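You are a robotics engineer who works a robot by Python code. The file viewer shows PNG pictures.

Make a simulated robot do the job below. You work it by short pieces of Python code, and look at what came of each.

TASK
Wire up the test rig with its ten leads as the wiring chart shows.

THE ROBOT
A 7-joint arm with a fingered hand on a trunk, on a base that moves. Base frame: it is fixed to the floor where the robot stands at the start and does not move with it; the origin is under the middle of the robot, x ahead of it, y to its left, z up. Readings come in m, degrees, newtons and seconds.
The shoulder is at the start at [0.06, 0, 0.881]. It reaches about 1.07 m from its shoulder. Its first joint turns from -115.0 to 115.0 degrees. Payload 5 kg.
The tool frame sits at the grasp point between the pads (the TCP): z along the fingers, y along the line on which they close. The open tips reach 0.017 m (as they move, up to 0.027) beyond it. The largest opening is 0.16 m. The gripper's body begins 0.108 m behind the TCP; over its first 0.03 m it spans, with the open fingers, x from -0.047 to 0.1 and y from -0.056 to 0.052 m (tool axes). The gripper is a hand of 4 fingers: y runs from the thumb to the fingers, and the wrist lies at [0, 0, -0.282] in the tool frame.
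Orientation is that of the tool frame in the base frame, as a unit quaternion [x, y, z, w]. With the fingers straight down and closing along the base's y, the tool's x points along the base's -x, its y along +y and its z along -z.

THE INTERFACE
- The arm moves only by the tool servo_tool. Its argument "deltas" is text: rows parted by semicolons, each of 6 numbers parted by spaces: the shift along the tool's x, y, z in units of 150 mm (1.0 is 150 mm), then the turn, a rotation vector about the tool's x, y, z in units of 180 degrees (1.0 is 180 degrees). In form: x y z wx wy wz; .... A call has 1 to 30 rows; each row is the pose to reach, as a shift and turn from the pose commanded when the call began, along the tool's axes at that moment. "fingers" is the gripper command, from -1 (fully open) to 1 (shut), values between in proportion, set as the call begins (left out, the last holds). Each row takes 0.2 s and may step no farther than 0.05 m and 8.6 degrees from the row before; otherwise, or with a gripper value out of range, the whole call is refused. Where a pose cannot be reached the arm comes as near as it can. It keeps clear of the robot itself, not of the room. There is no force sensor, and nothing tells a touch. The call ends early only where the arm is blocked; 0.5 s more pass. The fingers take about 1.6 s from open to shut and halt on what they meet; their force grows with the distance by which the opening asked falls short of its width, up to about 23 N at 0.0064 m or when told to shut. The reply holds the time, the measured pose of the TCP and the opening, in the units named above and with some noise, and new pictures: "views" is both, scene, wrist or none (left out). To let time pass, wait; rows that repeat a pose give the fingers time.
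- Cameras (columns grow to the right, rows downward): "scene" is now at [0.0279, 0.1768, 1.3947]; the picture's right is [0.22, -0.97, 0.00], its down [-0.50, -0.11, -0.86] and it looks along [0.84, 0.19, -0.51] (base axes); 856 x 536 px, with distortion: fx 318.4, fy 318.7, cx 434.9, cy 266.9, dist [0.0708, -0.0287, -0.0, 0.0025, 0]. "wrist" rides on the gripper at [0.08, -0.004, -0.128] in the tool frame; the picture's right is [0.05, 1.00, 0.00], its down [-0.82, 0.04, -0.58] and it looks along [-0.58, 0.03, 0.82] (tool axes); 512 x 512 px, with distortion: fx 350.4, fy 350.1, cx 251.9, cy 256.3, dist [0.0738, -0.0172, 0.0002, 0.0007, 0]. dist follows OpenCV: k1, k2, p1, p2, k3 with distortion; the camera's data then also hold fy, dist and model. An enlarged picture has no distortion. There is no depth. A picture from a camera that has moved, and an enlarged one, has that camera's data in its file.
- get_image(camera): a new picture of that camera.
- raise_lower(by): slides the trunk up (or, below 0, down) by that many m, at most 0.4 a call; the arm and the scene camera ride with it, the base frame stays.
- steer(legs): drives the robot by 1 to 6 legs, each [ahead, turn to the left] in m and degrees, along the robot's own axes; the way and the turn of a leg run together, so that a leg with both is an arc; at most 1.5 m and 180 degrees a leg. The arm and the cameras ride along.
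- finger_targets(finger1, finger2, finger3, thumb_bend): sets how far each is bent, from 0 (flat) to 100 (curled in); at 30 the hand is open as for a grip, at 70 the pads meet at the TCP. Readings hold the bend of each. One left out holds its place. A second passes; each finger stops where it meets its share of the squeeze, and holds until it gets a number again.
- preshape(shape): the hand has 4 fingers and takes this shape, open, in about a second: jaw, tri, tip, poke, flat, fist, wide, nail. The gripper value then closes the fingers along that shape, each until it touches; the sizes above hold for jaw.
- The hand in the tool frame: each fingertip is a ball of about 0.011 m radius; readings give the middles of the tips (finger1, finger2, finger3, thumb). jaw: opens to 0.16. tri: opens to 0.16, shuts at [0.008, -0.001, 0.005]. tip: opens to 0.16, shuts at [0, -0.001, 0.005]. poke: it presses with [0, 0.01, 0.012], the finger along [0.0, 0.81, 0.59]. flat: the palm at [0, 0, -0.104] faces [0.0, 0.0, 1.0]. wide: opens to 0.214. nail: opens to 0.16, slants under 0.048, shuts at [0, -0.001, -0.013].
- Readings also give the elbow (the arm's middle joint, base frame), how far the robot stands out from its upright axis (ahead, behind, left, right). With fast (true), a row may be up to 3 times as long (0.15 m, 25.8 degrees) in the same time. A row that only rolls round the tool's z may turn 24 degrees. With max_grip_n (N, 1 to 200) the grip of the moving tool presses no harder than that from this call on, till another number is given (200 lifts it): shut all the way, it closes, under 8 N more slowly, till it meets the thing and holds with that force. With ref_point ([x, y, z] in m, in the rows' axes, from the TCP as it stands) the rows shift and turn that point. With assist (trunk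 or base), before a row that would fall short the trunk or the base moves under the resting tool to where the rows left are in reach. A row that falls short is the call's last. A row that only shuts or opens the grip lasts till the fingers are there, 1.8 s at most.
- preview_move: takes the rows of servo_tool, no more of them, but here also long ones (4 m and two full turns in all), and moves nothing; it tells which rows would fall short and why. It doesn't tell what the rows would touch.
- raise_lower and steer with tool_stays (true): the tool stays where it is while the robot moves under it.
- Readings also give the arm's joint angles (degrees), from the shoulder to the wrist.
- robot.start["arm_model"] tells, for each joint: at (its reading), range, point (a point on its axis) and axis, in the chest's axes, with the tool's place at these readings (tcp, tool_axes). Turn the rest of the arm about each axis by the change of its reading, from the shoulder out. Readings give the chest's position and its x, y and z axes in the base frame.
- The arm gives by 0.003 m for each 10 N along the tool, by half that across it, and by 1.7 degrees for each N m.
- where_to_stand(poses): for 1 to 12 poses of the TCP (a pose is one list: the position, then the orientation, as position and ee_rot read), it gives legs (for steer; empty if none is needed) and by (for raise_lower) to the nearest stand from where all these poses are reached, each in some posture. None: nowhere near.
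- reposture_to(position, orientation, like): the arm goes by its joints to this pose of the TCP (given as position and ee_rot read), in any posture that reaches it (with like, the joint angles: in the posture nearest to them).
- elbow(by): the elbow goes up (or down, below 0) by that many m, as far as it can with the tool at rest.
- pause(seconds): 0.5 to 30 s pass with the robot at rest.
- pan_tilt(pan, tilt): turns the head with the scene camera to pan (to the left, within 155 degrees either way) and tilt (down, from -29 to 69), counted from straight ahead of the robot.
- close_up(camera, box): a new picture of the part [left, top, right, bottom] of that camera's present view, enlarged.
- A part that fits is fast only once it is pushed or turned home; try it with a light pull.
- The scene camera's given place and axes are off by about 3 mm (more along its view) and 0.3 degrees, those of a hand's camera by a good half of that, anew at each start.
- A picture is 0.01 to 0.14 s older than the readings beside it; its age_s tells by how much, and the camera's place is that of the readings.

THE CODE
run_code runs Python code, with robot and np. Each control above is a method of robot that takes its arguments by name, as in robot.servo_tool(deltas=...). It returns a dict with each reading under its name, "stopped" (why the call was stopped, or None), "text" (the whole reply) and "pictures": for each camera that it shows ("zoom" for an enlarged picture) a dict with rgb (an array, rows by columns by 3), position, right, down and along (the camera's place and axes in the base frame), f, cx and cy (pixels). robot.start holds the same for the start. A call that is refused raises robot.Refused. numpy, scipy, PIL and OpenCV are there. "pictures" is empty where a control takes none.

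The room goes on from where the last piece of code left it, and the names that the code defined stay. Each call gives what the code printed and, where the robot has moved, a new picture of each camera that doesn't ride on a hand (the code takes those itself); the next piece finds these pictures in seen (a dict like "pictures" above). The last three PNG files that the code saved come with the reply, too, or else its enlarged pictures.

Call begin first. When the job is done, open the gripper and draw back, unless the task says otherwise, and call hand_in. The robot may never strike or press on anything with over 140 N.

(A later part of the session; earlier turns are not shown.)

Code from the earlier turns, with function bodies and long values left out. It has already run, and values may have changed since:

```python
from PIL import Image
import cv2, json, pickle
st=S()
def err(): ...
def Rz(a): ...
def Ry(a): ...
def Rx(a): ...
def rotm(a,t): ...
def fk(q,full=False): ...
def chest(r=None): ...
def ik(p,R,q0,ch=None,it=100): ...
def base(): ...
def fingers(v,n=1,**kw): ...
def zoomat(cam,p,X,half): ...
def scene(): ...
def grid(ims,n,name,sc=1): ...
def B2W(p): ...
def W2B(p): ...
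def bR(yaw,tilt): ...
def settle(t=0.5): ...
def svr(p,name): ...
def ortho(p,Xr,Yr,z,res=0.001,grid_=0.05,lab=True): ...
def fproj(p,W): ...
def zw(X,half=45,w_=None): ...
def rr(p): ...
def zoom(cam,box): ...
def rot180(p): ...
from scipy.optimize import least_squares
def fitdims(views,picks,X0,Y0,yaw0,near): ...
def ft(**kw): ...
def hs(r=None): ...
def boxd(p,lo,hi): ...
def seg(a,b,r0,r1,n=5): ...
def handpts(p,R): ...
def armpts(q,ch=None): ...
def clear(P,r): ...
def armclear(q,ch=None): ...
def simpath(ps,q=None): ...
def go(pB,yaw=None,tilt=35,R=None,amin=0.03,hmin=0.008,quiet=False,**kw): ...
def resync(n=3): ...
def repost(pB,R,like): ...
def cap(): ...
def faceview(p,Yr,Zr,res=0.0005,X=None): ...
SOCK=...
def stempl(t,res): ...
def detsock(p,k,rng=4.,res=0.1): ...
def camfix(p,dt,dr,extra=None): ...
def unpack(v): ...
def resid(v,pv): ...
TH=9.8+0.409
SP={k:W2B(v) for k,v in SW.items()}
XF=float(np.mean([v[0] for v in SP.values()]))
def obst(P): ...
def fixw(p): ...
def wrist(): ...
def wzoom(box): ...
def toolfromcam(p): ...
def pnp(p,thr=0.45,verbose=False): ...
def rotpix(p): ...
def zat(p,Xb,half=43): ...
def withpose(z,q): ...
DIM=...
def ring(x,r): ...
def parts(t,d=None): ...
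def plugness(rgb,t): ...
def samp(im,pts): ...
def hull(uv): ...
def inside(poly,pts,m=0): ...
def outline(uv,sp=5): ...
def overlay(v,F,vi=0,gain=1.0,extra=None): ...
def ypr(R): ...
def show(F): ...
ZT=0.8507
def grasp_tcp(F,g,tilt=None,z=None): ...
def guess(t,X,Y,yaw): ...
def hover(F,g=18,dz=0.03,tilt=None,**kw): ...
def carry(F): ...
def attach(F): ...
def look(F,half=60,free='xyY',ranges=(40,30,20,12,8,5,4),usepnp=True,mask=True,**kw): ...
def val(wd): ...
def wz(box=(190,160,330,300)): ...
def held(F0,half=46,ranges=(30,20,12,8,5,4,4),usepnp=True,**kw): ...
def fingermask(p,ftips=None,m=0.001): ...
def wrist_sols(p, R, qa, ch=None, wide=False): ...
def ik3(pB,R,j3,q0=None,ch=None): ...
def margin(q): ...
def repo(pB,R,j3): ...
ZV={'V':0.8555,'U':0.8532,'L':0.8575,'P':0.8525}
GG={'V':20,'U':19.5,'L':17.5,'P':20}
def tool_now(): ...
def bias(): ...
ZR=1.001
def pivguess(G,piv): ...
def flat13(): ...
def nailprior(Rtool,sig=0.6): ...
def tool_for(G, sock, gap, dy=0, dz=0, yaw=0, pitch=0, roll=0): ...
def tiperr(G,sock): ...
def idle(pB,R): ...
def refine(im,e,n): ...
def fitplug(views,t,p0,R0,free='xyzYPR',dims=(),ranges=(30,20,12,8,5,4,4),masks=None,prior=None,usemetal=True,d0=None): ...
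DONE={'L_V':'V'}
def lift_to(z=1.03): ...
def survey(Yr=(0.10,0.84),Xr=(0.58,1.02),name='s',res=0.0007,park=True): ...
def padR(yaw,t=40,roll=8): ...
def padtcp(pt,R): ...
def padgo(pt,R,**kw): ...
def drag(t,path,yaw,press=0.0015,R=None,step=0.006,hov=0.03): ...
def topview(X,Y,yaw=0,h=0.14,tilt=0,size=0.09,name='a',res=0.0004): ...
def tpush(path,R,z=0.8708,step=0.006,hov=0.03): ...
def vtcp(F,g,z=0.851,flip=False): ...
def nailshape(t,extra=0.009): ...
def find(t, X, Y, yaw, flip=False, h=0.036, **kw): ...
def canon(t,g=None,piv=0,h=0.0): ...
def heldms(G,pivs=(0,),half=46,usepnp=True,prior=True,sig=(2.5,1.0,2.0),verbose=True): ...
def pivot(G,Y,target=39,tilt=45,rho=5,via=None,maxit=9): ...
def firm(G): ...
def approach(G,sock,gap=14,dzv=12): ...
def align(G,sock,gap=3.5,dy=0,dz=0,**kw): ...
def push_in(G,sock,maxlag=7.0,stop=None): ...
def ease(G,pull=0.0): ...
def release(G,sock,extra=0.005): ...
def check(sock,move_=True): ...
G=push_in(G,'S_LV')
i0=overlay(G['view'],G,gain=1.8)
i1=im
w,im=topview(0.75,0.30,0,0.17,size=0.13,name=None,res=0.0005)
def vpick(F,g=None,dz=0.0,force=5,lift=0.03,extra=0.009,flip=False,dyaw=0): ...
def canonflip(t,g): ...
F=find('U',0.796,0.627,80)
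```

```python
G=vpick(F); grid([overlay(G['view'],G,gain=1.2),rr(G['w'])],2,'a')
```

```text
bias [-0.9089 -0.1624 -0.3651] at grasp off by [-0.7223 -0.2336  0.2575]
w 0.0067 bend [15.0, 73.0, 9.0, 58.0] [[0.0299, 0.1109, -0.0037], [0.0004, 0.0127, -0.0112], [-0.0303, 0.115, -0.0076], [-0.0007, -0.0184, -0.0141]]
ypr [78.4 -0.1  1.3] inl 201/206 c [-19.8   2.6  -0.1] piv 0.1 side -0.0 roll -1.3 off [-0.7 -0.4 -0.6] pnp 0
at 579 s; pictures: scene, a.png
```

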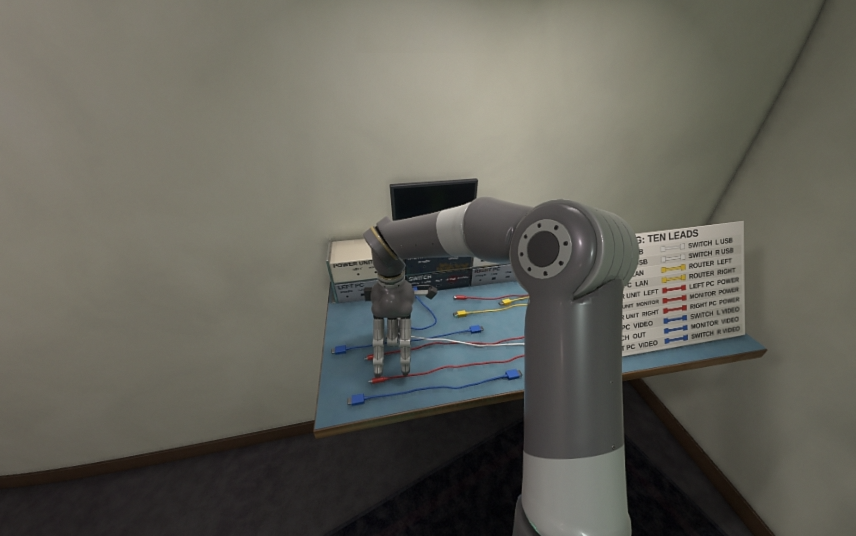

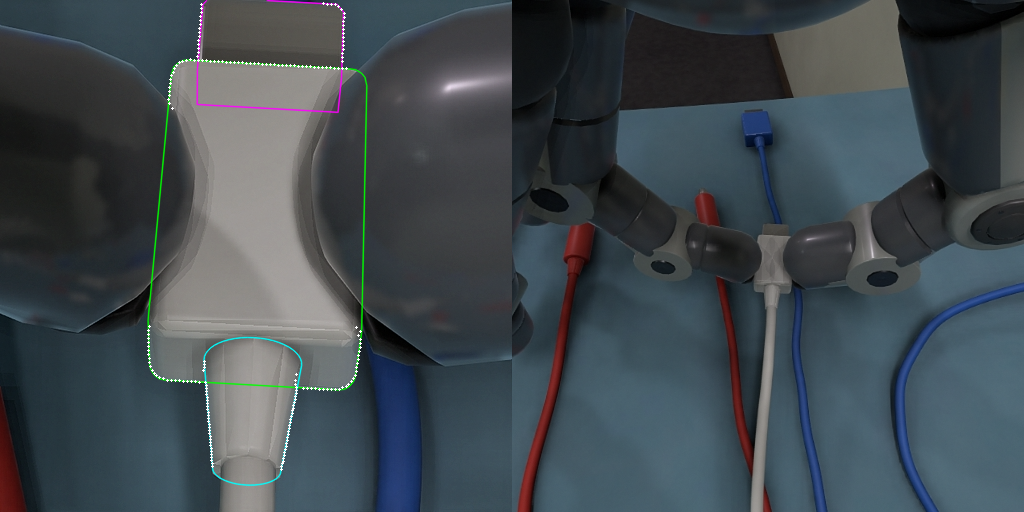

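```python
G,ims=pivot(G,0.555,target=39,rho=1,via=[([0.82,0.62,0.93],60,5),([0.88,0.58,0.99],0,30)],maxit=5)
G=firm(G); grid(ims+[overlay(G['view'],G,gain=1.0)],3,'a')
```

```text
ypr [ 2.2 15.1  3.4] inl 118/121 c [-22.    2.7  -0.8] piv 30.0 side 1.8 roll -3.2 off [0.7 0.9 1.1] pnp 2
ypr [ 1.3 13.   1.5] inl 96/103 c [-21.1   2.7  -1.2] piv 32.2 side 0.8 roll -0.9 off [0.  0.8 3.6] pnp 2
ypr [ 1.4 12.6  0.9] inl 99/102 c [-21.2   2.6  -1.1] piv 32.6 side 0.9 roll -0.5 off [-0.6  0.9  3.4] pnp 2
ypr [ 0.3 10.7 -0. ] inl 95/96 c [-20.4   2.8  -1.4] piv 34.4 side -0.1 roll 0.7 off [-0.9  1.   3.2] pnp 2
ypr [-0.7  8.4 -0.4] inl 58/62 c [-18.8   3.   -2.2] piv 36.7 side -1.5 roll 1.2 off [-1.   1.   3.2] pnp 2
ypr [ 0.7  9.6 -0. ] inl 90/93 c [-20.    2.8  -1.4] piv 35.6 side -0.4 roll 0.7 off [-1.2  1.   3.1] pnp 2
ypr [ 2.5 11.2  3.3] inl 114/119 c [-22.2   3.1  -0.2] piv 34.0 side 1.9 roll -3.0 off [0.4 0.4 0. ] pnp 7
at 601 s; pictures: scene, a.png
```

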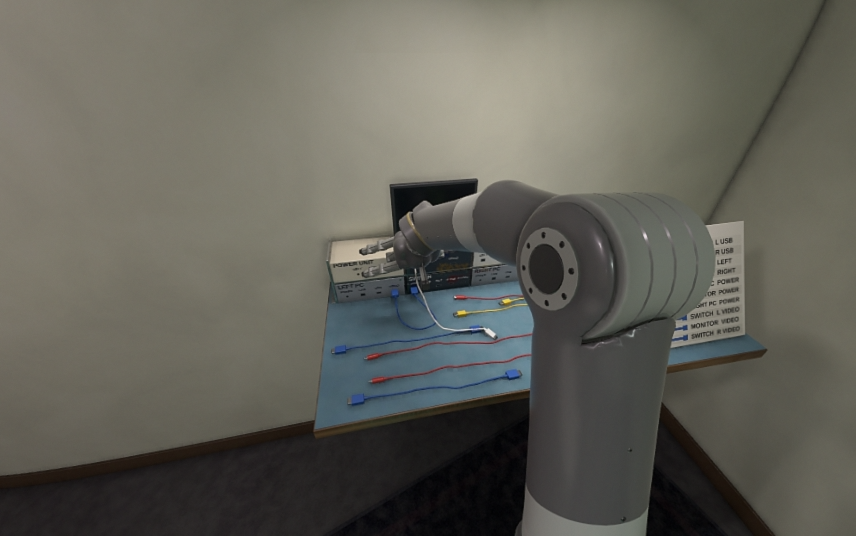

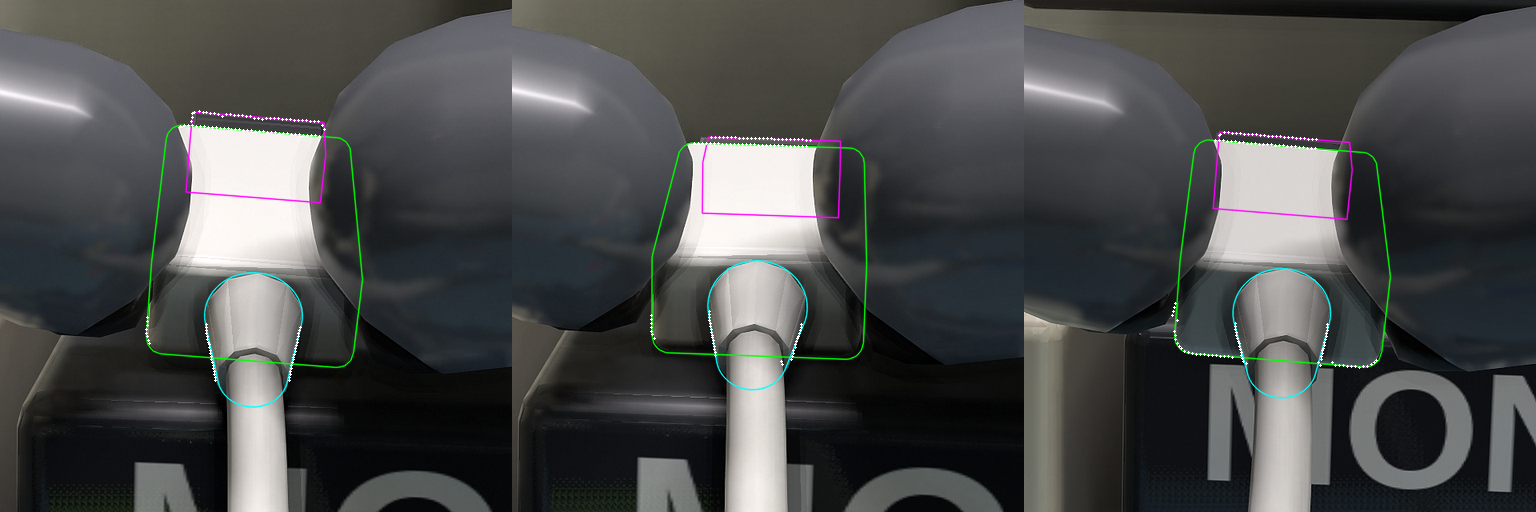

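```python
_pl0=plugness
def plugness(rgb,t):
    if t!='U': return _pl0(rgb,t)
    return 0.55+0.45*_pl0(rgb,t)
G=heldms(G,(0,-3,3)); i0=overlay(G['view'],G,gain=1.3)
G=approach(G,'L_U'); grid([i0,overlay(G['view'],G,gain=1.5),rr(G['w'])],3,'a')
```

```text
ypr [ 3.  11.4  3.5] inl 118/124 c [-22.8   3.    0.1] piv 33.7 side 2.4 roll -3.3 off [0.4 0.4 0. ] pnp 7
finger3 to face -9.2 mm, finger1 over bench 3.9 mm
ypr [0.8 0.3 1.4] inl 127/128 c [-21.9   3.1  -0.3] piv 33.4 side 3.1 roll -4.9 off [ 0.3  0.5 -0.8] pnp 4
tip [-14.5397   0.8218  -0.2329] q [ -3.  31.  19.  98. -61.  35. -39.]
at 607 s; pictures: scene, a.png
```

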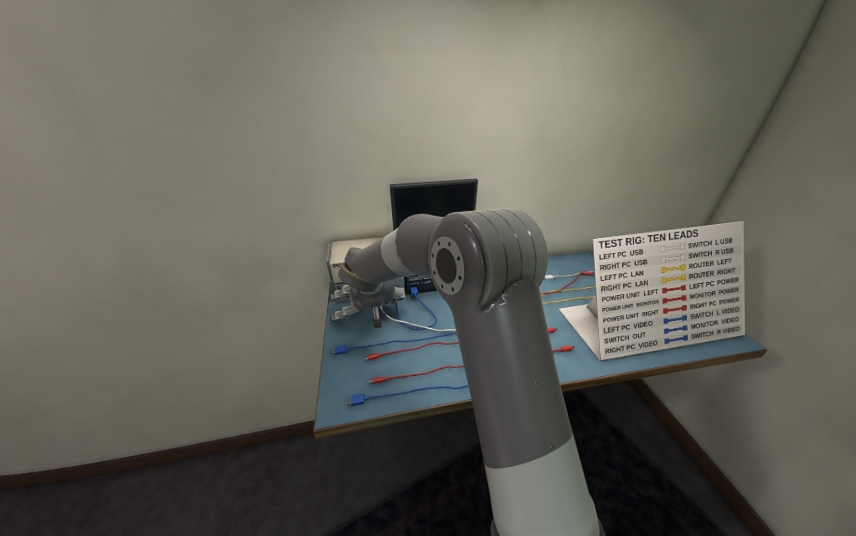

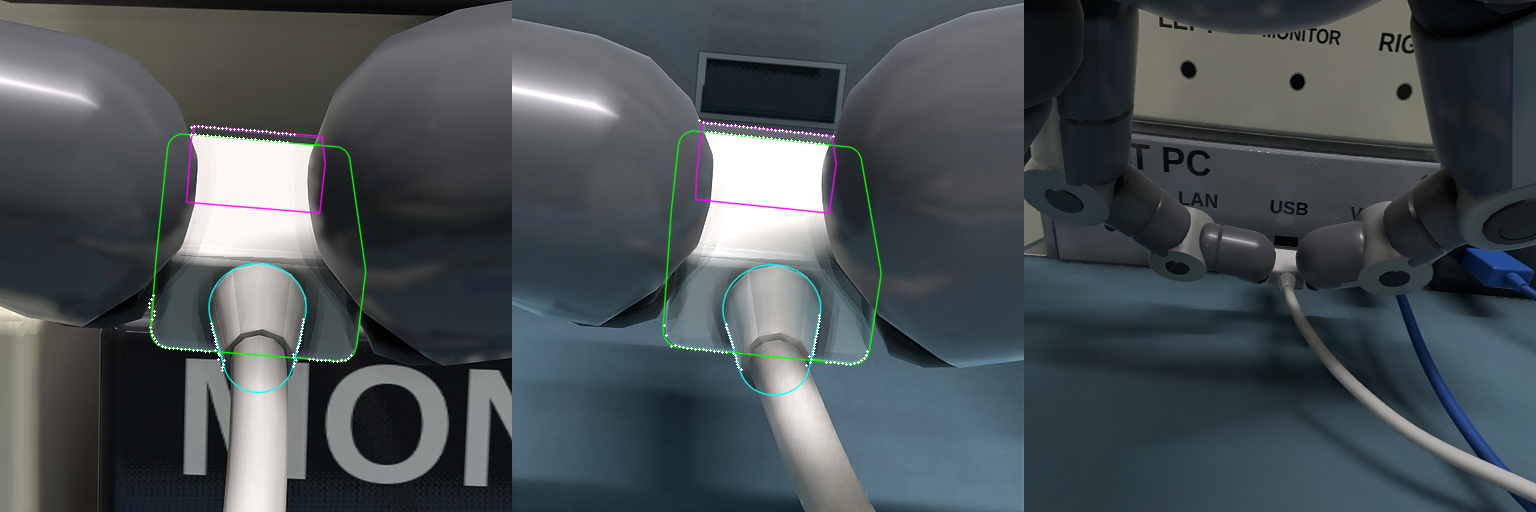

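```python
G=heldms(G)
G=align(G,'L_U',roll=2.0,yaw=1.3); print(idle(W2B(st.cp),st.cR))
G=push_in(G,'L_U',stop=3.0); hs(); grid([overlay(G['view'],G,gain=1.5),rr(G['w'])],2,'a')
```

```text
ypr [0.8 0.3 1.5] inl 126/128 c [-21.9   3.1  -0.3] piv 33.4 side 3.1 roll -4.9 off [ 0.3  0.6 -0.7] pnp 4
ypr [1.5 3.2 2.2] inl 115/119 c [-23.7   3.3   0.6] piv 30.2 side 3.1 roll -5.3 off [ 0.5  0.3 -0.6] pnp 5
  tip [-1.35 -0.08  0.73]
ypr [1.4 3.3 2.2] inl 111/115 c [-23.7   3.3   0.7] piv 30.1 side 3.0 roll -5.2 off [ 0.8  0.4 -1.2] pnp 5
  tip [-1.12  0.01 -0.56]
finger3 to face 3.7 mm, finger1 over bench 5.1 mm
  cmd 0.9 tip [-0.  -0.1  0.3] ypr [1.3 2.9 2. ] c [-23.2   3.3   0.3] piv 30.5 inl 139/143 off [ 0.4  0.3 -1. ]
  cmd 2.9 tip [-6.4  0.3  3.8] ypr [1.7 1.2 2.4] c [-15.6   2.6  -3.7] piv 32.2 inl 130/141 off [-0.3  0.2 -0.5]
blocked
w 0.1333 bend [0.0, 74.0, 0.0, 58.0] [[0.03, 0.1261, -0.017], [0.0001, 0.012, -0.0108], [-0.0299, 0.1257, -0.0154], [0.0002, -0.0189, -0.0118]]
at 613 s; pictures: scene, a.png
```

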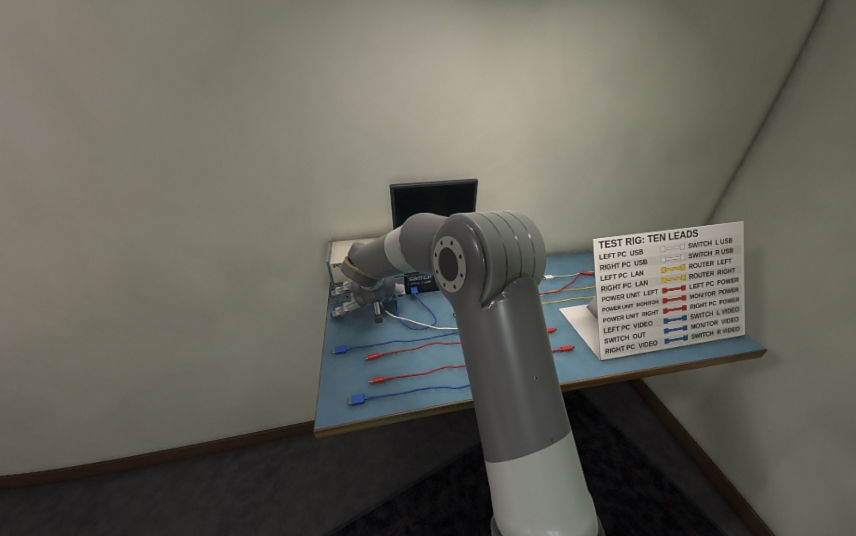

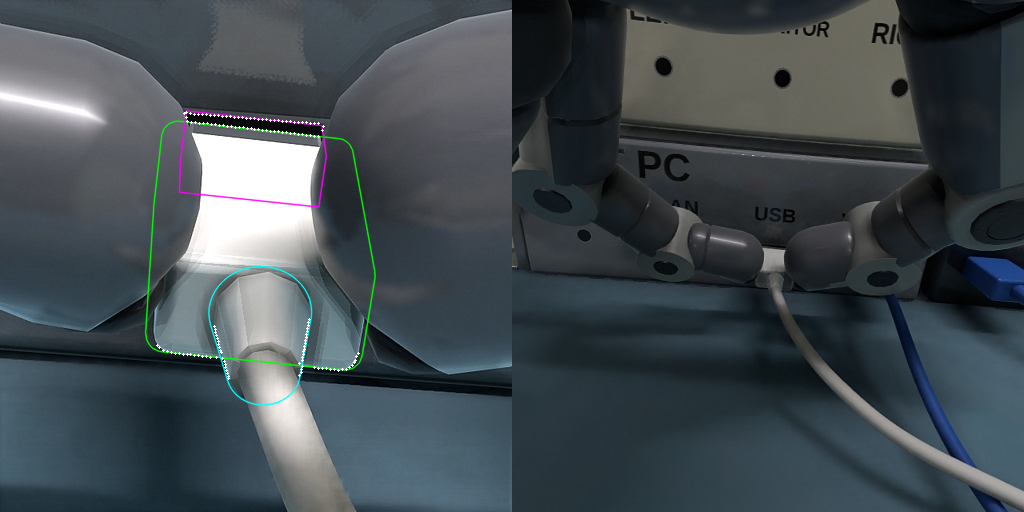

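```python
plugness=_pl0
SRC_FIT='''
def fitplug(views,t,p0,R0,free='xyzYPR',dims=(),ranges=(30,20,12,8,5,4,4),masks=None,prior=None,usemetal=True,d0=None):
    d=dict(d0 or DIM[t]); p0=np.array(p0,float); R0=np.array(R0)
    PL=[plugness(v['rgb'],t) for v in views]; LI=[cv2.GaussianBlur(v['rgb'].astype(np.float32),(0,0),0.8) for v in views]; GR=[np.log(l+15) for l in LI]
    pt=parts(t,d)
    def unp(x):
        a=dict(zip(free,x))
        return p0+Rz(TH)@np.array([a.get(k,0) for k in'xyz'])/1000, Rz(a.get('Y',0))@R0@Ry(a.get('P',0))@Rx(a.get('R',0))
    x=np.zeros(len(free))
    for it,rg in enumerate(ranges):
        p,R=unp(x); C=[]
        for vi,v in enumerate(views):
            uv=[fproj(v,p+q@R.T) for q in pt]; H_,W_=v['rgb'].shape[:2]
            behind=(np.array(v['position'])-p)@R[:,0]<0; bh=uv[0][hull(uv[0])]
            for pi in((0,1,2) if rg<=10 else (0,2)):
                if pi==1 and not usemetal: continue
                A,B_,tt,pp,n=outline(uv[pi],4 if pi<2 else 3); ok=(pp>3).all(1)&(pp[:,0]<W_-4)&(pp[:,1]<H_-4)
                inb=inside(bh,pp,3) if pi else np.zeros(len(pp),bool)
                if pi==0:
                    ok&=~inside(uv[2][hull(uv[2])],pp,4)
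                    if not behind: ok&=~inside(uv[1][hull(uv[1])],pp,4)
                    cab=fproj(v,p+np.vstack([ring(-d['L']-5,3.),ring(-d['L']-25,4.5)])/1000@R.T); ok&=~inside(cab[hull(cab)],pp,2)
                elif pi==1: ok&=~inside(bh,pp,4)
                else:
                    ok&=(A<48)!=(B_<48)
                    if rg>10 or not behind: ok&=~inb
                if masks is not None and masks[vi] is not None:
                    M=masks[vi]; ok&=(np.linalg.norm(pp[:,None]-M[None,:,:2],axis=2)>M[None,:,2]).all(1)
                if not ok.any(): continue
                A,B_,tt,pp,n,inb=A[ok],B_[ok],tt[ok],pp[ok],n[ok],inb[ok]
                s=np.arange(-rg-2,rg+2.01,0.5); Q=pp[:,None]+s[None,:,None]*n[:,None]
                g=samp(GR[vi],Q); g=np.linalg.norm(g[:,6:-2]-g[:,2:-6],axis=2); s2=s[4:-4]
                sg=g*np.exp(-(s2/(rg*1.2))**2)
                if pi==1: sc=sg
                else:
                    pl=samp(PL[vi],Q); li=samp(LI[vi],Q)
                    front=(pi==0)&(pt[pi][A][:,0]>-0.003)&(pt[pi][B_][:,0]>-0.003)&behind
                    drop=np.clip((li[:,:-8]-li[:,8:]).max(2)/60,0,None)*np.exp(-(s2/(rg*2))**2)
                    if t=='U':
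                        sc=np.maximum(1.8*pl[:,:-8]*g*(1.25-pl[:,8:]),0.9*g)*np.exp(-(s2/(rg*1.5))**2)
                        sc=np.where(front[:,None],drop*pl[:,:-8],sc)
                    else:
                        sc=(pl[:,:-8]-pl[:,8:])*(0.3+np.minimum(g,0.7))*np.exp(-(s2/(rg*2))**2)
                        sc=np.where(front[:,None],np.maximum(sc,0.6*np.minimum(drop,1.5)*pl[:,:-8]),sc)
                    sc=np.where(inb[:,None],sg*1.2,sc)
                sc=cv2.blur(sc.astype(np.float32),(3,1)); j=sc.argmax(1); good=sc.max(1)>0.15
                if not good.any(): continue
                e=(pp+s2[j][:,None]*n)[good]
                if rg<=6: e=refine(LI[vi],e,n[good])
                C.append((vi,pi,A[good],B_[good],tt[good],e,n[good]))
        def f(x):
            p,R=unp(x); out=[]
            for vi,pi,A,B_,tt,e,n in C:
                X=pt[pi][A]*(1-tt[:,None])+pt[pi][B_]*tt[:,None]
                out.append(((fproj(views[vi],p+X@R.T)-e)*n).sum(1)*(1,0.7,0.35)[pi])
            r_=np.concatenate(out); fs=max(1,rg/5)
            r_=np.sign(r_)*fs*np.sqrt(2*(np.sqrt(1+(r_/fs)**2)-1) if rg>6 else np.log1p((r_/fs)**2))
            pr=prior(p,R) if prior else np.zeros(0)
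            return np.r_[r_,pr,x*0.01]
        o=least_squares(f,x); x=o.x
    p,R=unp(x); n_=sum(len(c[2]) for c in C); rs=np.abs(o.fun[:n_])
    return dict(p=p,R=R,d=d,t=t,C=C,med=float(np.median(rs)),inl=int((rs<1.1).sum()),n=n_)
'''
exec(SRC_FIT)
def heldms(G,pivs=(0,),half=46,usepnp=True,prior=True,sig=(2.5,1.0,2.0),verbose=True,metal=None,c0=None,ranges=(22,15,10,6,4,4)):
    settle(); w=wrist(); q,n,x=pnp(w) if usepnp else (w,0,0); t,R=toolfromcam(q)
    cen=t+R@(G['tp']-G['tR'][:,0]*0.016)
    z=rot180(withpose(zat(q,W2B(cen),half),q)); z['raw']=q; M=fingermask(z); best=None
    if c0 is None: c0=G['tR'].T@(-G['tp'])*1000
    if metal is None: metal=G['piv']<25 or G['piv']>120
    def pr(p,Rp):
        c=Rp.T@(t-p)*1000
        return np.r_[np.degrees(Rp[:,1]@R[:,0])/0.6*1.5 if prior and G['t']!='P' else np.degrees(Rp[:,0]@R[:,1])/2 if prior else 0,(c-c0)/np.array(sig)]
    for dp in pivs:
        H=pivguess(G,G['piv']+dp)
        try: K=fitplug([z],G['t'],t+R@H['tp'],R@H['tR'],free='xyzYPR' if G['t']!='P' else 'xyzYP',ranges=ranges,masks=[M],prior=pr,usemetal=metal)
        except Exception as e: continue
        K['score']=K['inl']-3*np.sum(pr(K['p'],K['R'])[1:]**2)
        if best is None or K['score']>best['score']+1: best=K
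    if best is None: best=carry(G); best.update(med=9,inl=0,n=0,C=[])
    K=best; K['view']=z; K['w']=q; K['npnp']=n
    K['tp']=R.T@(K['p']-t); K['tR']=R.T@K['R']; K['tool']=(t,R); a=K['tR'][:,0]; K['piv']=np.degrees(np.arctan2(a[2],-a[0])); K['c']=K['tR'].T@(-K['tp'])*1000
    K['off']=W2B(t-st.cp)*1000
    if verbose: print('ypr',ypr(K['R']),'inl %d/%d'%(K['inl'],K['n']),'c',np.round(K['c'],1),'piv %.1f'%K['piv'],'side %.1f'%np.degrees(np.arcsin(a[1])),'roll %.1f'%np.degrees(np.arcsin(K['tR'][1,2])),'off',np.round(K['off'],1),'pnp',n)
    return K
H=canon('U',21.5,33.4,-0.3); H['tR']=Rx(-5.5)@H['tR']; H['tp']=-H['tR']@np.array([-21.5,3.1,-0.3])/1000
G=heldms(H,sig=(0.7,0.7,0.7)); print(tiperr(G,'L_U')); grid([overlay(G['view'],G,gain=1.5)],1,'a')
```

```text
ypr [1.7 1.4 2.7] inl 103/106 c [-22.7   3.3   0. ] piv 32.0 side 3.4 roll -5.6 off [-0.2  0.2 -0.5] pnp 4
[ 0.9321 -0.1173  0.2024]
at 613 s; pictures: scene, a.png
```

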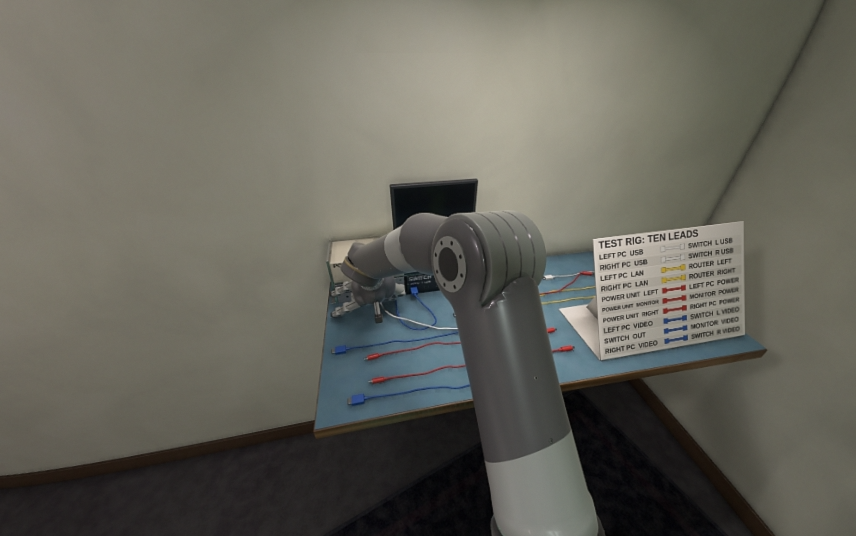

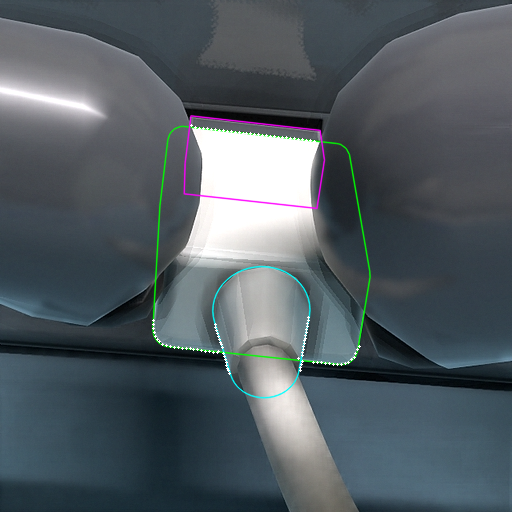

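```python
def push_in(G,sock,maxlag=7.0,stop=None,first=None):
    ML=DIM[G['t']]['ML']; e=tiperr(G,sock); p0=W2B(st.cp); d0=e[0]-G['off'][0]*(1 if e[0]>0.5 else 0); cmd=max(d0+2,0.5); last=e[0]; res='maxlag'; c0=G['c'].copy(); offs=G['off'][0] if e[0]<=0.5 else 0
    while True:
        go(p0+[(cmd-d0)/1000,0,0],step=0.001,hmin=-0.03,quiet=True); G=heldms(G,verbose=False,c0=c0,sig=(0.7,0.7,0.7),ranges=(12,8,6,4,4)); e=tiperr(G,sock)
        lag=offs-G['off'][0]; print('  cmd %.1f tip'%cmd,np.round(e,1),'ypr',ypr(G['R']),'c',np.round(G['c'],1),'piv %.1f'%G['piv'],'inl %d/%d'%(G['inl'],G['n']),'off',np.round(G['off'],1))
        if e[0]<1.6 and lag>3.2: res='blocked'; break
        if e[0]>ML-1.2 and e[0]-last<0.35: res='home'; break
        if stop is not None and e[0]>=stop: res='stop'; break
        if lag>maxlag: break
        if np.abs(G['c']-c0).max()>3: res='slip'; break
        last=e[0]; cmd+=2.0
    G['res']=res; G['depth']=e[0]; print(res); return G
def turn_about_plug(G,dR,**kw):
    # dR in the tool's axes, about the pinch point on the plug's axis
    pv=G['tp']+G['tR'][:,0]*G['c'][0]/1000
    R=st.cR@dR; p=st.cp+st.cR@pv-R@pv
    go(W2B(p),R=R,astep=1.0,step=0.001,hmin=-0.03,quiet=True)
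    H=dict(G); H['tR']=dR.T@G['tR']; H['tp']=pv+dR.T@(G['tp']-pv); a=H['tR'][:,0]; H['piv']=np.degrees(np.arctan2(a[2],-a[0])); return H
G=push_in(G,'L_U',stop=2.8); hs()
if G['res']=='stop':
    H=turn_about_plug(G,Rx(-4)); G=heldms(H,sig=(0.7,0.7,0.7)); print(tiperr(G,'L_U')); hs()
grid([overlay(G['view'],G,gain=1.5),rr(G['w'])],2,'a')
```

```text
cmd 3.2 tip [2.7 0.1 0.1] ypr [1.7 1.6 2.8] c [-23.3   3.3   0.3] piv 31.8 inl 104/106 off [-1.   0.3 -0.5]
  cmd 5.2 tip [3.1 0.1 0.1] ypr [1.7 1.2 2.7] c [-23.3   3.3   0.3] piv 32.1 inl 103/104 off [-2.6  0.3 -0.2]
stop
w 0.1333 bend [0.0, 74.0, 0.0, 58.0] [[0.03, 0.1261, -0.017], [-0.0002, 0.0116, -0.012], [-0.0299, 0.1257, -0.0154], [0.0002, -0.0189, -0.0118]]
ypr [2.1 0.9 3.4] inl 109/109 c [-23.2   3.2   0.4] piv 32.7 side 2.0 roll -3.3 off [-2.4  0.2  0. ] pnp 4
[3.1758 0.3028 0.1842]
w 0.1335 bend [0.0, 73.0, 0.0, 58.0] [[0.03, 0.1261, -0.017], [0.0001, 0.0126, -0.0109], [-0.0299, 0.1257, -0.0154], [0.0002, -0.0192, -0.013]]
at 617 s; pictures: scene, a.png
```

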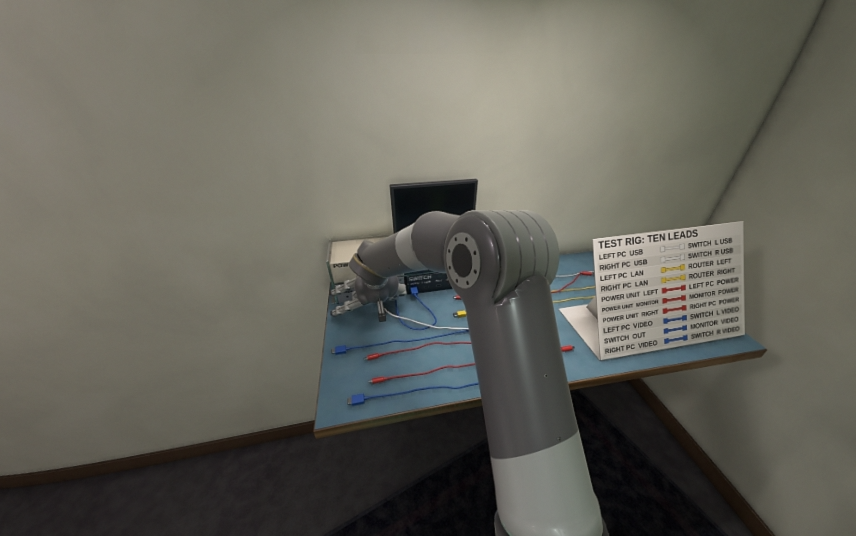

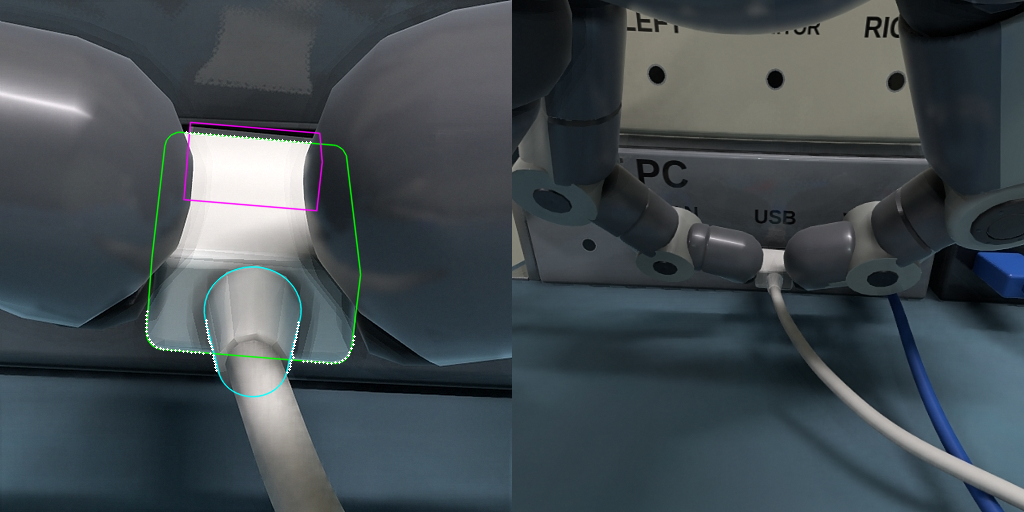

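```python
H=turn_about_plug(G,Rx(1.2)); G=heldms(H,sig=(0.7,0.7,0.7)); print(idle(W2B(st.cp)+[0.0035,0,0],st.cR))
G=push_in(G,'L_U'); hs(); i0=overlay(G['view'],G,gain=1.3)
if G['res']=='home':
    release(G,'L_U'); K=check('L_U'); grid([i0,np.clip(K['view']['rgb']*1.3,0,255).astype(np.uint8),rr(K['w'])],3,'a')
else: grid([i0,rr(G['w'])],2,'a')
```

```text
ypr [1.4 1.4 2.9] inl 109/109 c [-23.1   3.2   0.4] piv 32.0 side 1.9 roll -3.5 off [-2.2  0.6 -0.4] pnp 4
finger3 to face -4.3 mm, finger1 over bench 10.4 mm
  cmd 7.5 tip [4.  0.4 0.2] ypr [1.4 0.8 2.6] c [-23.1   3.2   0.4] piv 32.4 inl 109/109 off [-3.4  0.7  0. ]
  cmd 9.5 tip [5.  0.4 0.2] ypr [1.  1.  2.4] c [-23.1   3.1   0.4] piv 32.3 inl 109/109 off [-4.3  0.9 -0.2]
  cmd 11.5 tip [7.6 0.1 0.1] ypr [1.2 0.3 2.5] c [-22.7   3.2   0.5] piv 33.0 inl 112/112 off [-3.4  0.6  0.4]
  cmd 13.5 tip [9.4 0.6 0.2] ypr [1.2 0.6 2.1] c [-22.7   3.2   0.6] piv 32.8 inl 111/111 off [-3.7  1.   0.3]
  cmd 15.5 tip [9.4 0.6 0.2] ypr [1.3 0.5 2.2] c [-22.7   3.2   0.6] piv 32.8 inl 111/111 off [-5.6  1.   0.4]
home
w 0.1336 bend [0.0, 73.0, 0.0, 58.0] [[0.03, 0.1261, -0.017], [0.0001, 0.0126, -0.0109], [-0.0302, 0.1268, -0.016], [0.0002, -0.0192, -0.013]]
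after light pull [8.6 0.3 0.4] [0.1 0.9 0.2]
w 0.0196 bend [1.0, 71.0, 0.0, 56.0] [[0.0309, 0.1254, -0.0154], [-0.0002, 0.0195, -0.012], [-0.0302, 0.1268, -0.016], [0.0, -0.0231, -0.0148]]
U front [0.994  0.6567 0.8742] yaw,pitchup,roll [0.3 1.8 0.9] med 0.10 inl 166/169
L_U front vs face mm [ 0.7  0.5 -0.7]
at 633 s; pictures: scene, a.png
```

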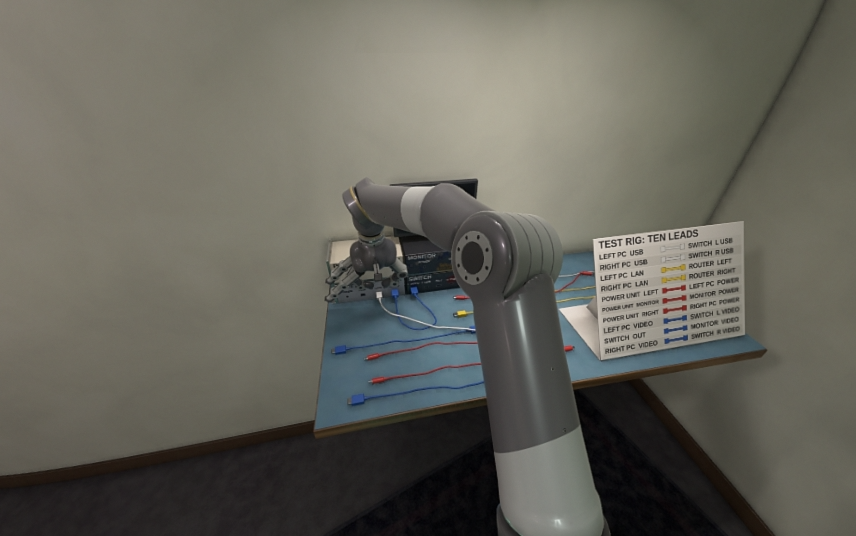

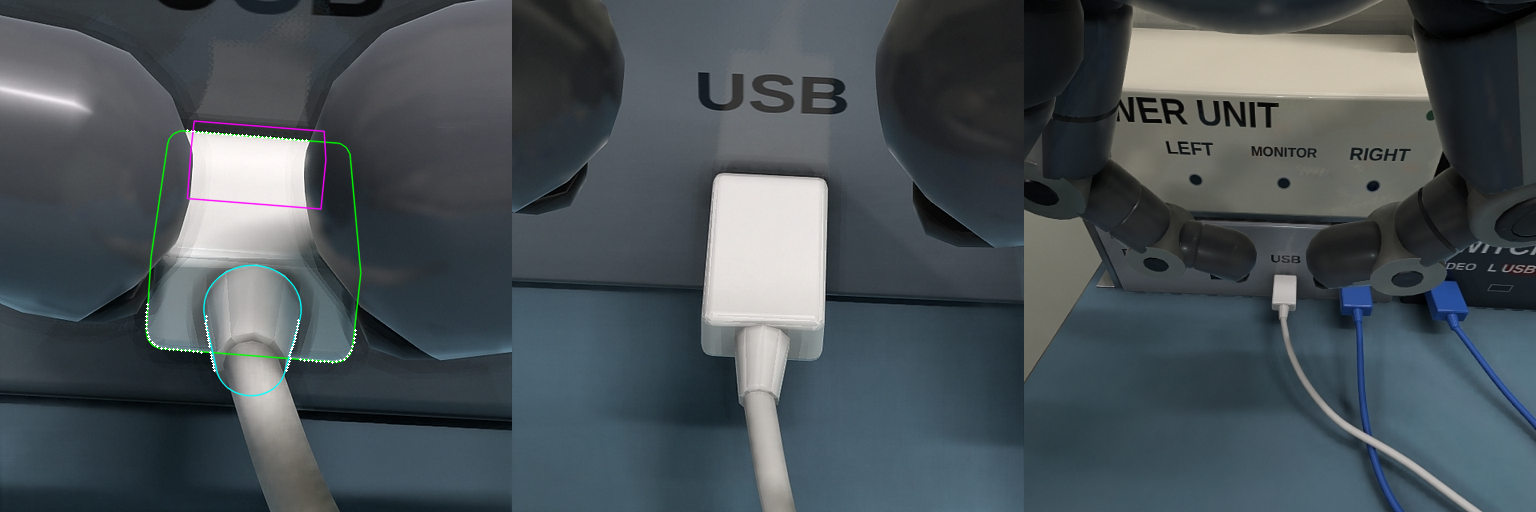

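```python
DONE['L_U']='U'
def survey(Yr=(0.10,0.84),Xr=(0.58,1.02),name='s',res=0.0007,park=True):
    if park:
        lift_to(1.03); go([0.74,0.40,1.12],0,15,quiet=True); go([0.66,0.14,1.23],-30,15,quiet=True)
    s=scene(); st.sz=[]; ims=[]
    mid=(Yr[0]+Yr[1])/2
    for a,b in((mid,Yr[1]),(Yr[0],mid)):
        c=np.array([[x,y,ZT] for x in Xr for y in(a,b)]); uv=fproj(s,(Rz(TH)@c.T).T); lo=uv.min(0)-2; hi=uv.max(0)+2
        z=zoom('scene',[lo[0],lo[1],hi[0],hi[1]]); z['position']=z['position']-B2W([0.004,0,0]); st.sz.append(z); ims.append(ortho(z,Xr,(a,b),ZT+0.005,res))
    h=min(i.shape[0] for i in ims); im=np.hstack([i[:h] for i in ims]); Image.fromarray(im).save(name+'.png'); print('q',np.round(st.r['joint angles']))
survey()
```

```text
q [  51.    9.    8.   69.  -32.  106. -137.]
at 640 s; pictures: scene, s.png
```

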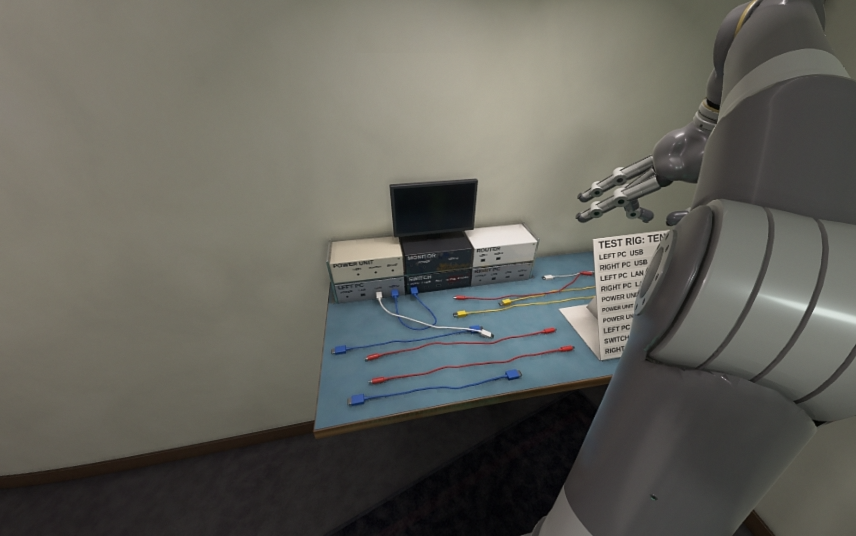

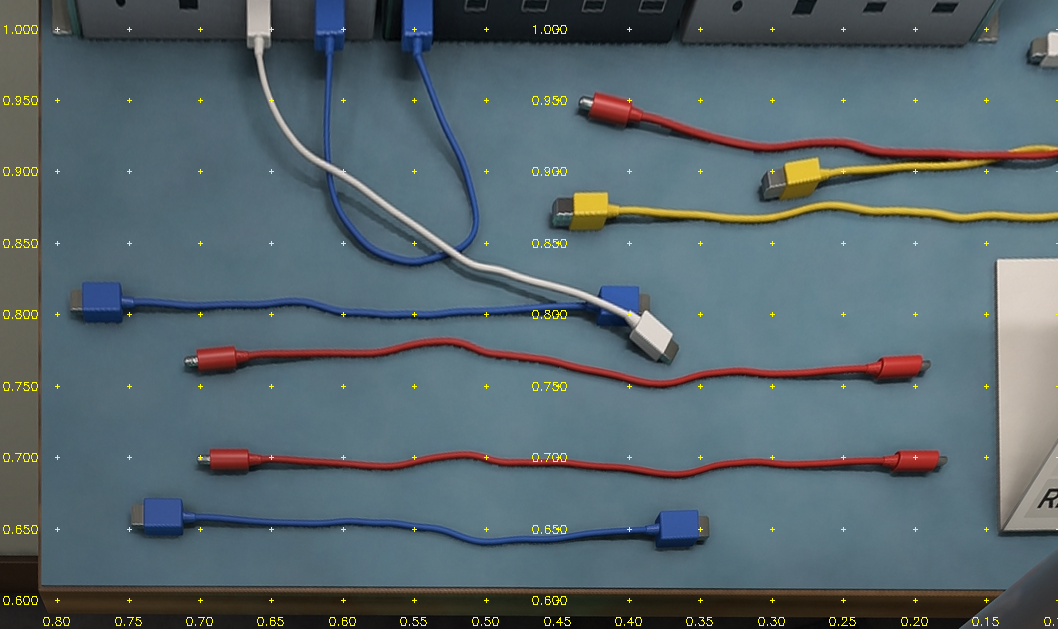

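```python
def snap(Xb,half=55,usepnp=True):
    settle(); w=wrist(); q=pnp(w)[0] if usepnp else w
    z=rot180(withpose(zat(q,Xb,half),q)); z['raw']=q; z['mask']=fingermask(z); return z
nailshape('U')
go([0.76,0.36,1.05],-70,5,quiet=True)
go([0.785,0.385,0.905],-95,10,quiet=True); v1=snap([0.783,0.384,0.860])
go([0.782,0.383,0.90],-135,0); v2=snap([0.783,0.384,0.860])
K=fitplug([v1,v2],'U',B2W([0.772,0.374,0.856]),Rz(TH-135)@Ry(22),ranges=(45,30,20,12,8,5,4),masks=[v1['mask'],v2['mask']]); show(K)
grid([overlay(v1,K,0),overlay(v2,K,1)],2,'a')
```

```text
at [0.7817 0.3825 0.8995] q [ 25.  22.  14.  99. -26.  70.  17.] arm ('chart', 0.18) err [-0.3 -0.5 -0.5]
U front [0.7767 0.3712 0.8563] yaw,pitchup,roll [-117.8  -15.6   -1.4] med 0.39 inl 339/409
at 649 s; pictures: scene, a.png
```

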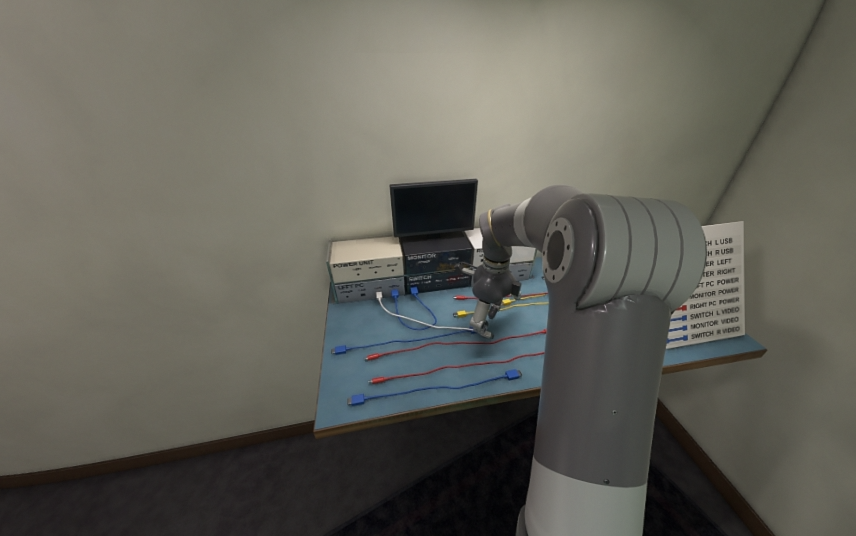

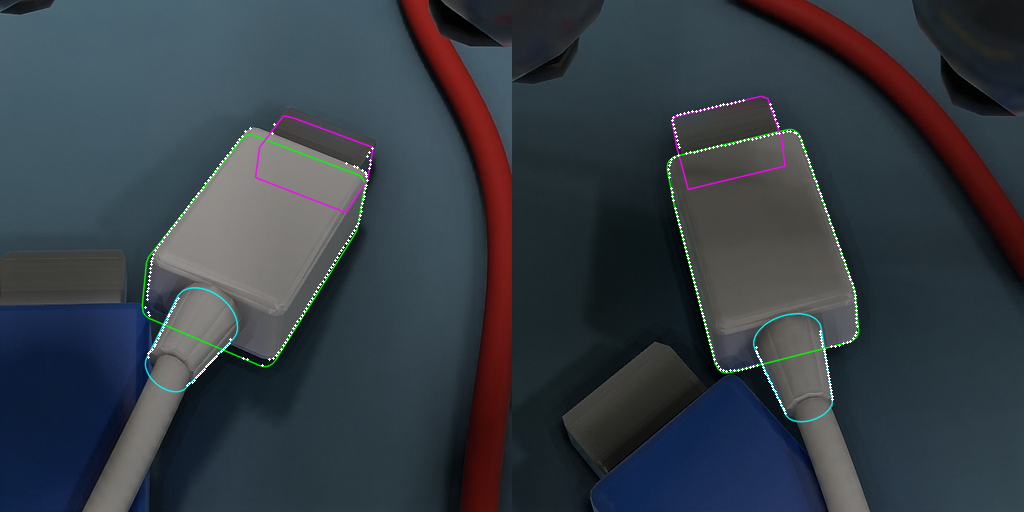

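```python
def ppick(K,g=None,cz=0.5,force=5,lift=0.03,extra=0.009,tilt=0,roll=0):
    # plug in any pose near level; hand upright unless tilted
    t=K['t']; g=GG[t] if g is None else g; a=Rz(-TH)@K['R'][:,0]; yaw=np.degrees(np.arctan2(a[1],a[0])); R=bR(yaw,tilt)@Rx(roll)
    p=W2B(K['p']-K['R'][:,0]*g/1000+R[:,1]*0.0018)+[0,0,cz/1000]
    fingers(val(DIM[t]['W']/1000+extra),max_grip_n=200)
    go(p+[0,0,0.018],R=R,hmin=-0.03,step=0.01,quiet=True); b=bias()
    go(p-b*0.5+[0,0,0.009],hmin=-0.03,step=0.005,quiet=True); b=(b+2*bias())/3*0.85
    go(p-b,hmin=-0.03,step=0.004,quiet=True); b2=bias(); print('bias',b*1000,'at grasp off by',(b2-b)*1000)
    fingers(1,3,max_grip_n=force); hs()
    go(p-b+[0,0,lift],hmin=-0.03,step=0.006,quiet=True)
    pv=tilt-np.degrees(np.arcsin(a[2]))
    return heldms(canon(t,g,pv,cz),(0,-8),usepnp=False,sig=(2.5,1.5,2.5))
G=ppick(K); i0=overlay(G['view'],G,gain=1.2)
assert G['inl']>100
def pivot(G,Y,target=39,tilt=45,rho=5,via=None,maxit=5):
    t=G['t']; R=bR(0,tilt)@Rx(-rho); back=DIM[t]['L']+G['c'][0]; hh=DIM[t]['H']/2+G['c'][2]; c0=G['c'].copy()
    if via is not None:
        for v in via: go(*v,step=0.015,hmin=-0.01,quiet=True)
    go([0.93,Y,1.03],R=R,step=0.015,quiet=True,hmin=-0.01)
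    x=XF+0.004+back/1000; z=ZR+hh/1000
    go([x,Y,1.028],step=0.015,hmin=-0.02,quiet=True)
    go([x,Y,z+0.010],step=0.005,hmin=-0.03,quiet=True); go([x,Y,z+0.0005],step=0.002,hmin=-0.03,quiet=True)
    G=heldms(pivguess(G,20),(-6,2,10),c0=c0,sig=(1.2,1,1.2)); ims=[overlay(G['view'],G,gain=1.2)]
    for i in range(maxit):
        if G['piv']>=target-1: break
        x+=0.002 if G['piv']<target-8 else 0.0012; zc=z-0.003-0.0004*i
        go([x,Y,zc],step=0.001,hmin=-0.03,quiet=True); G=heldms(G,(0,6,12),c0=c0,sig=(1.2,1,1.2))
    ims.append(overlay(G['view'],G,gain=1.2))
    return G,ims
G,ims=pivot(G,0.53,target=39,tilt=49,rho=5,via=[([0.81,0.42,0.93],-90,5),([0.88,0.50,0.99],-10,30)])
G=firm(G); grid([i0,ims[1],overlay(G['view'],G,gain=1.0)],3,'a')
```

```text
bias [-0.1278 -0.1433  0.7854] at grasp off by [-0.1531 -0.8477 -1.0393]
w 0.006 bend [18.0, 73.0, 17.0, 58.0] [[0.0308, 0.1048, -0.0017], [-0.0002, 0.0125, -0.0111], [-0.0296, 0.1071, -0.0019], [-0.0003, -0.0182, -0.0138]]
ypr [-117.9  -11.6   -0.7] inl 187/190 c [-20.    2.7   1. ] piv 11.6 side -0.1 roll 0.6 off [-0.3 -1.1 -0.5] pnp 0
ypr [ 1.2 12.   1.4] inl 82/113 c [-17.6   3.2  -0.9] piv 36.9 side -1.9 roll 2.5 off [1.1 0.6 1.3] pnp 2
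ypr [ 0.8 10.7 -0.2] inl 83/88 c [-19.    3.1  -0.7] piv 38.4 side -2.6 roll 4.2 off [0.4 0.7 3.9] pnp 2
ypr [ 3.7 14.5  3.8] inl 98/103 c [-20.8   2.6   0.9] piv 34.6 side 0.5 roll -0.3 off [ 0.6  0.7 -0.1] pnp 4
at 676 s; pictures: scene, a.png
```

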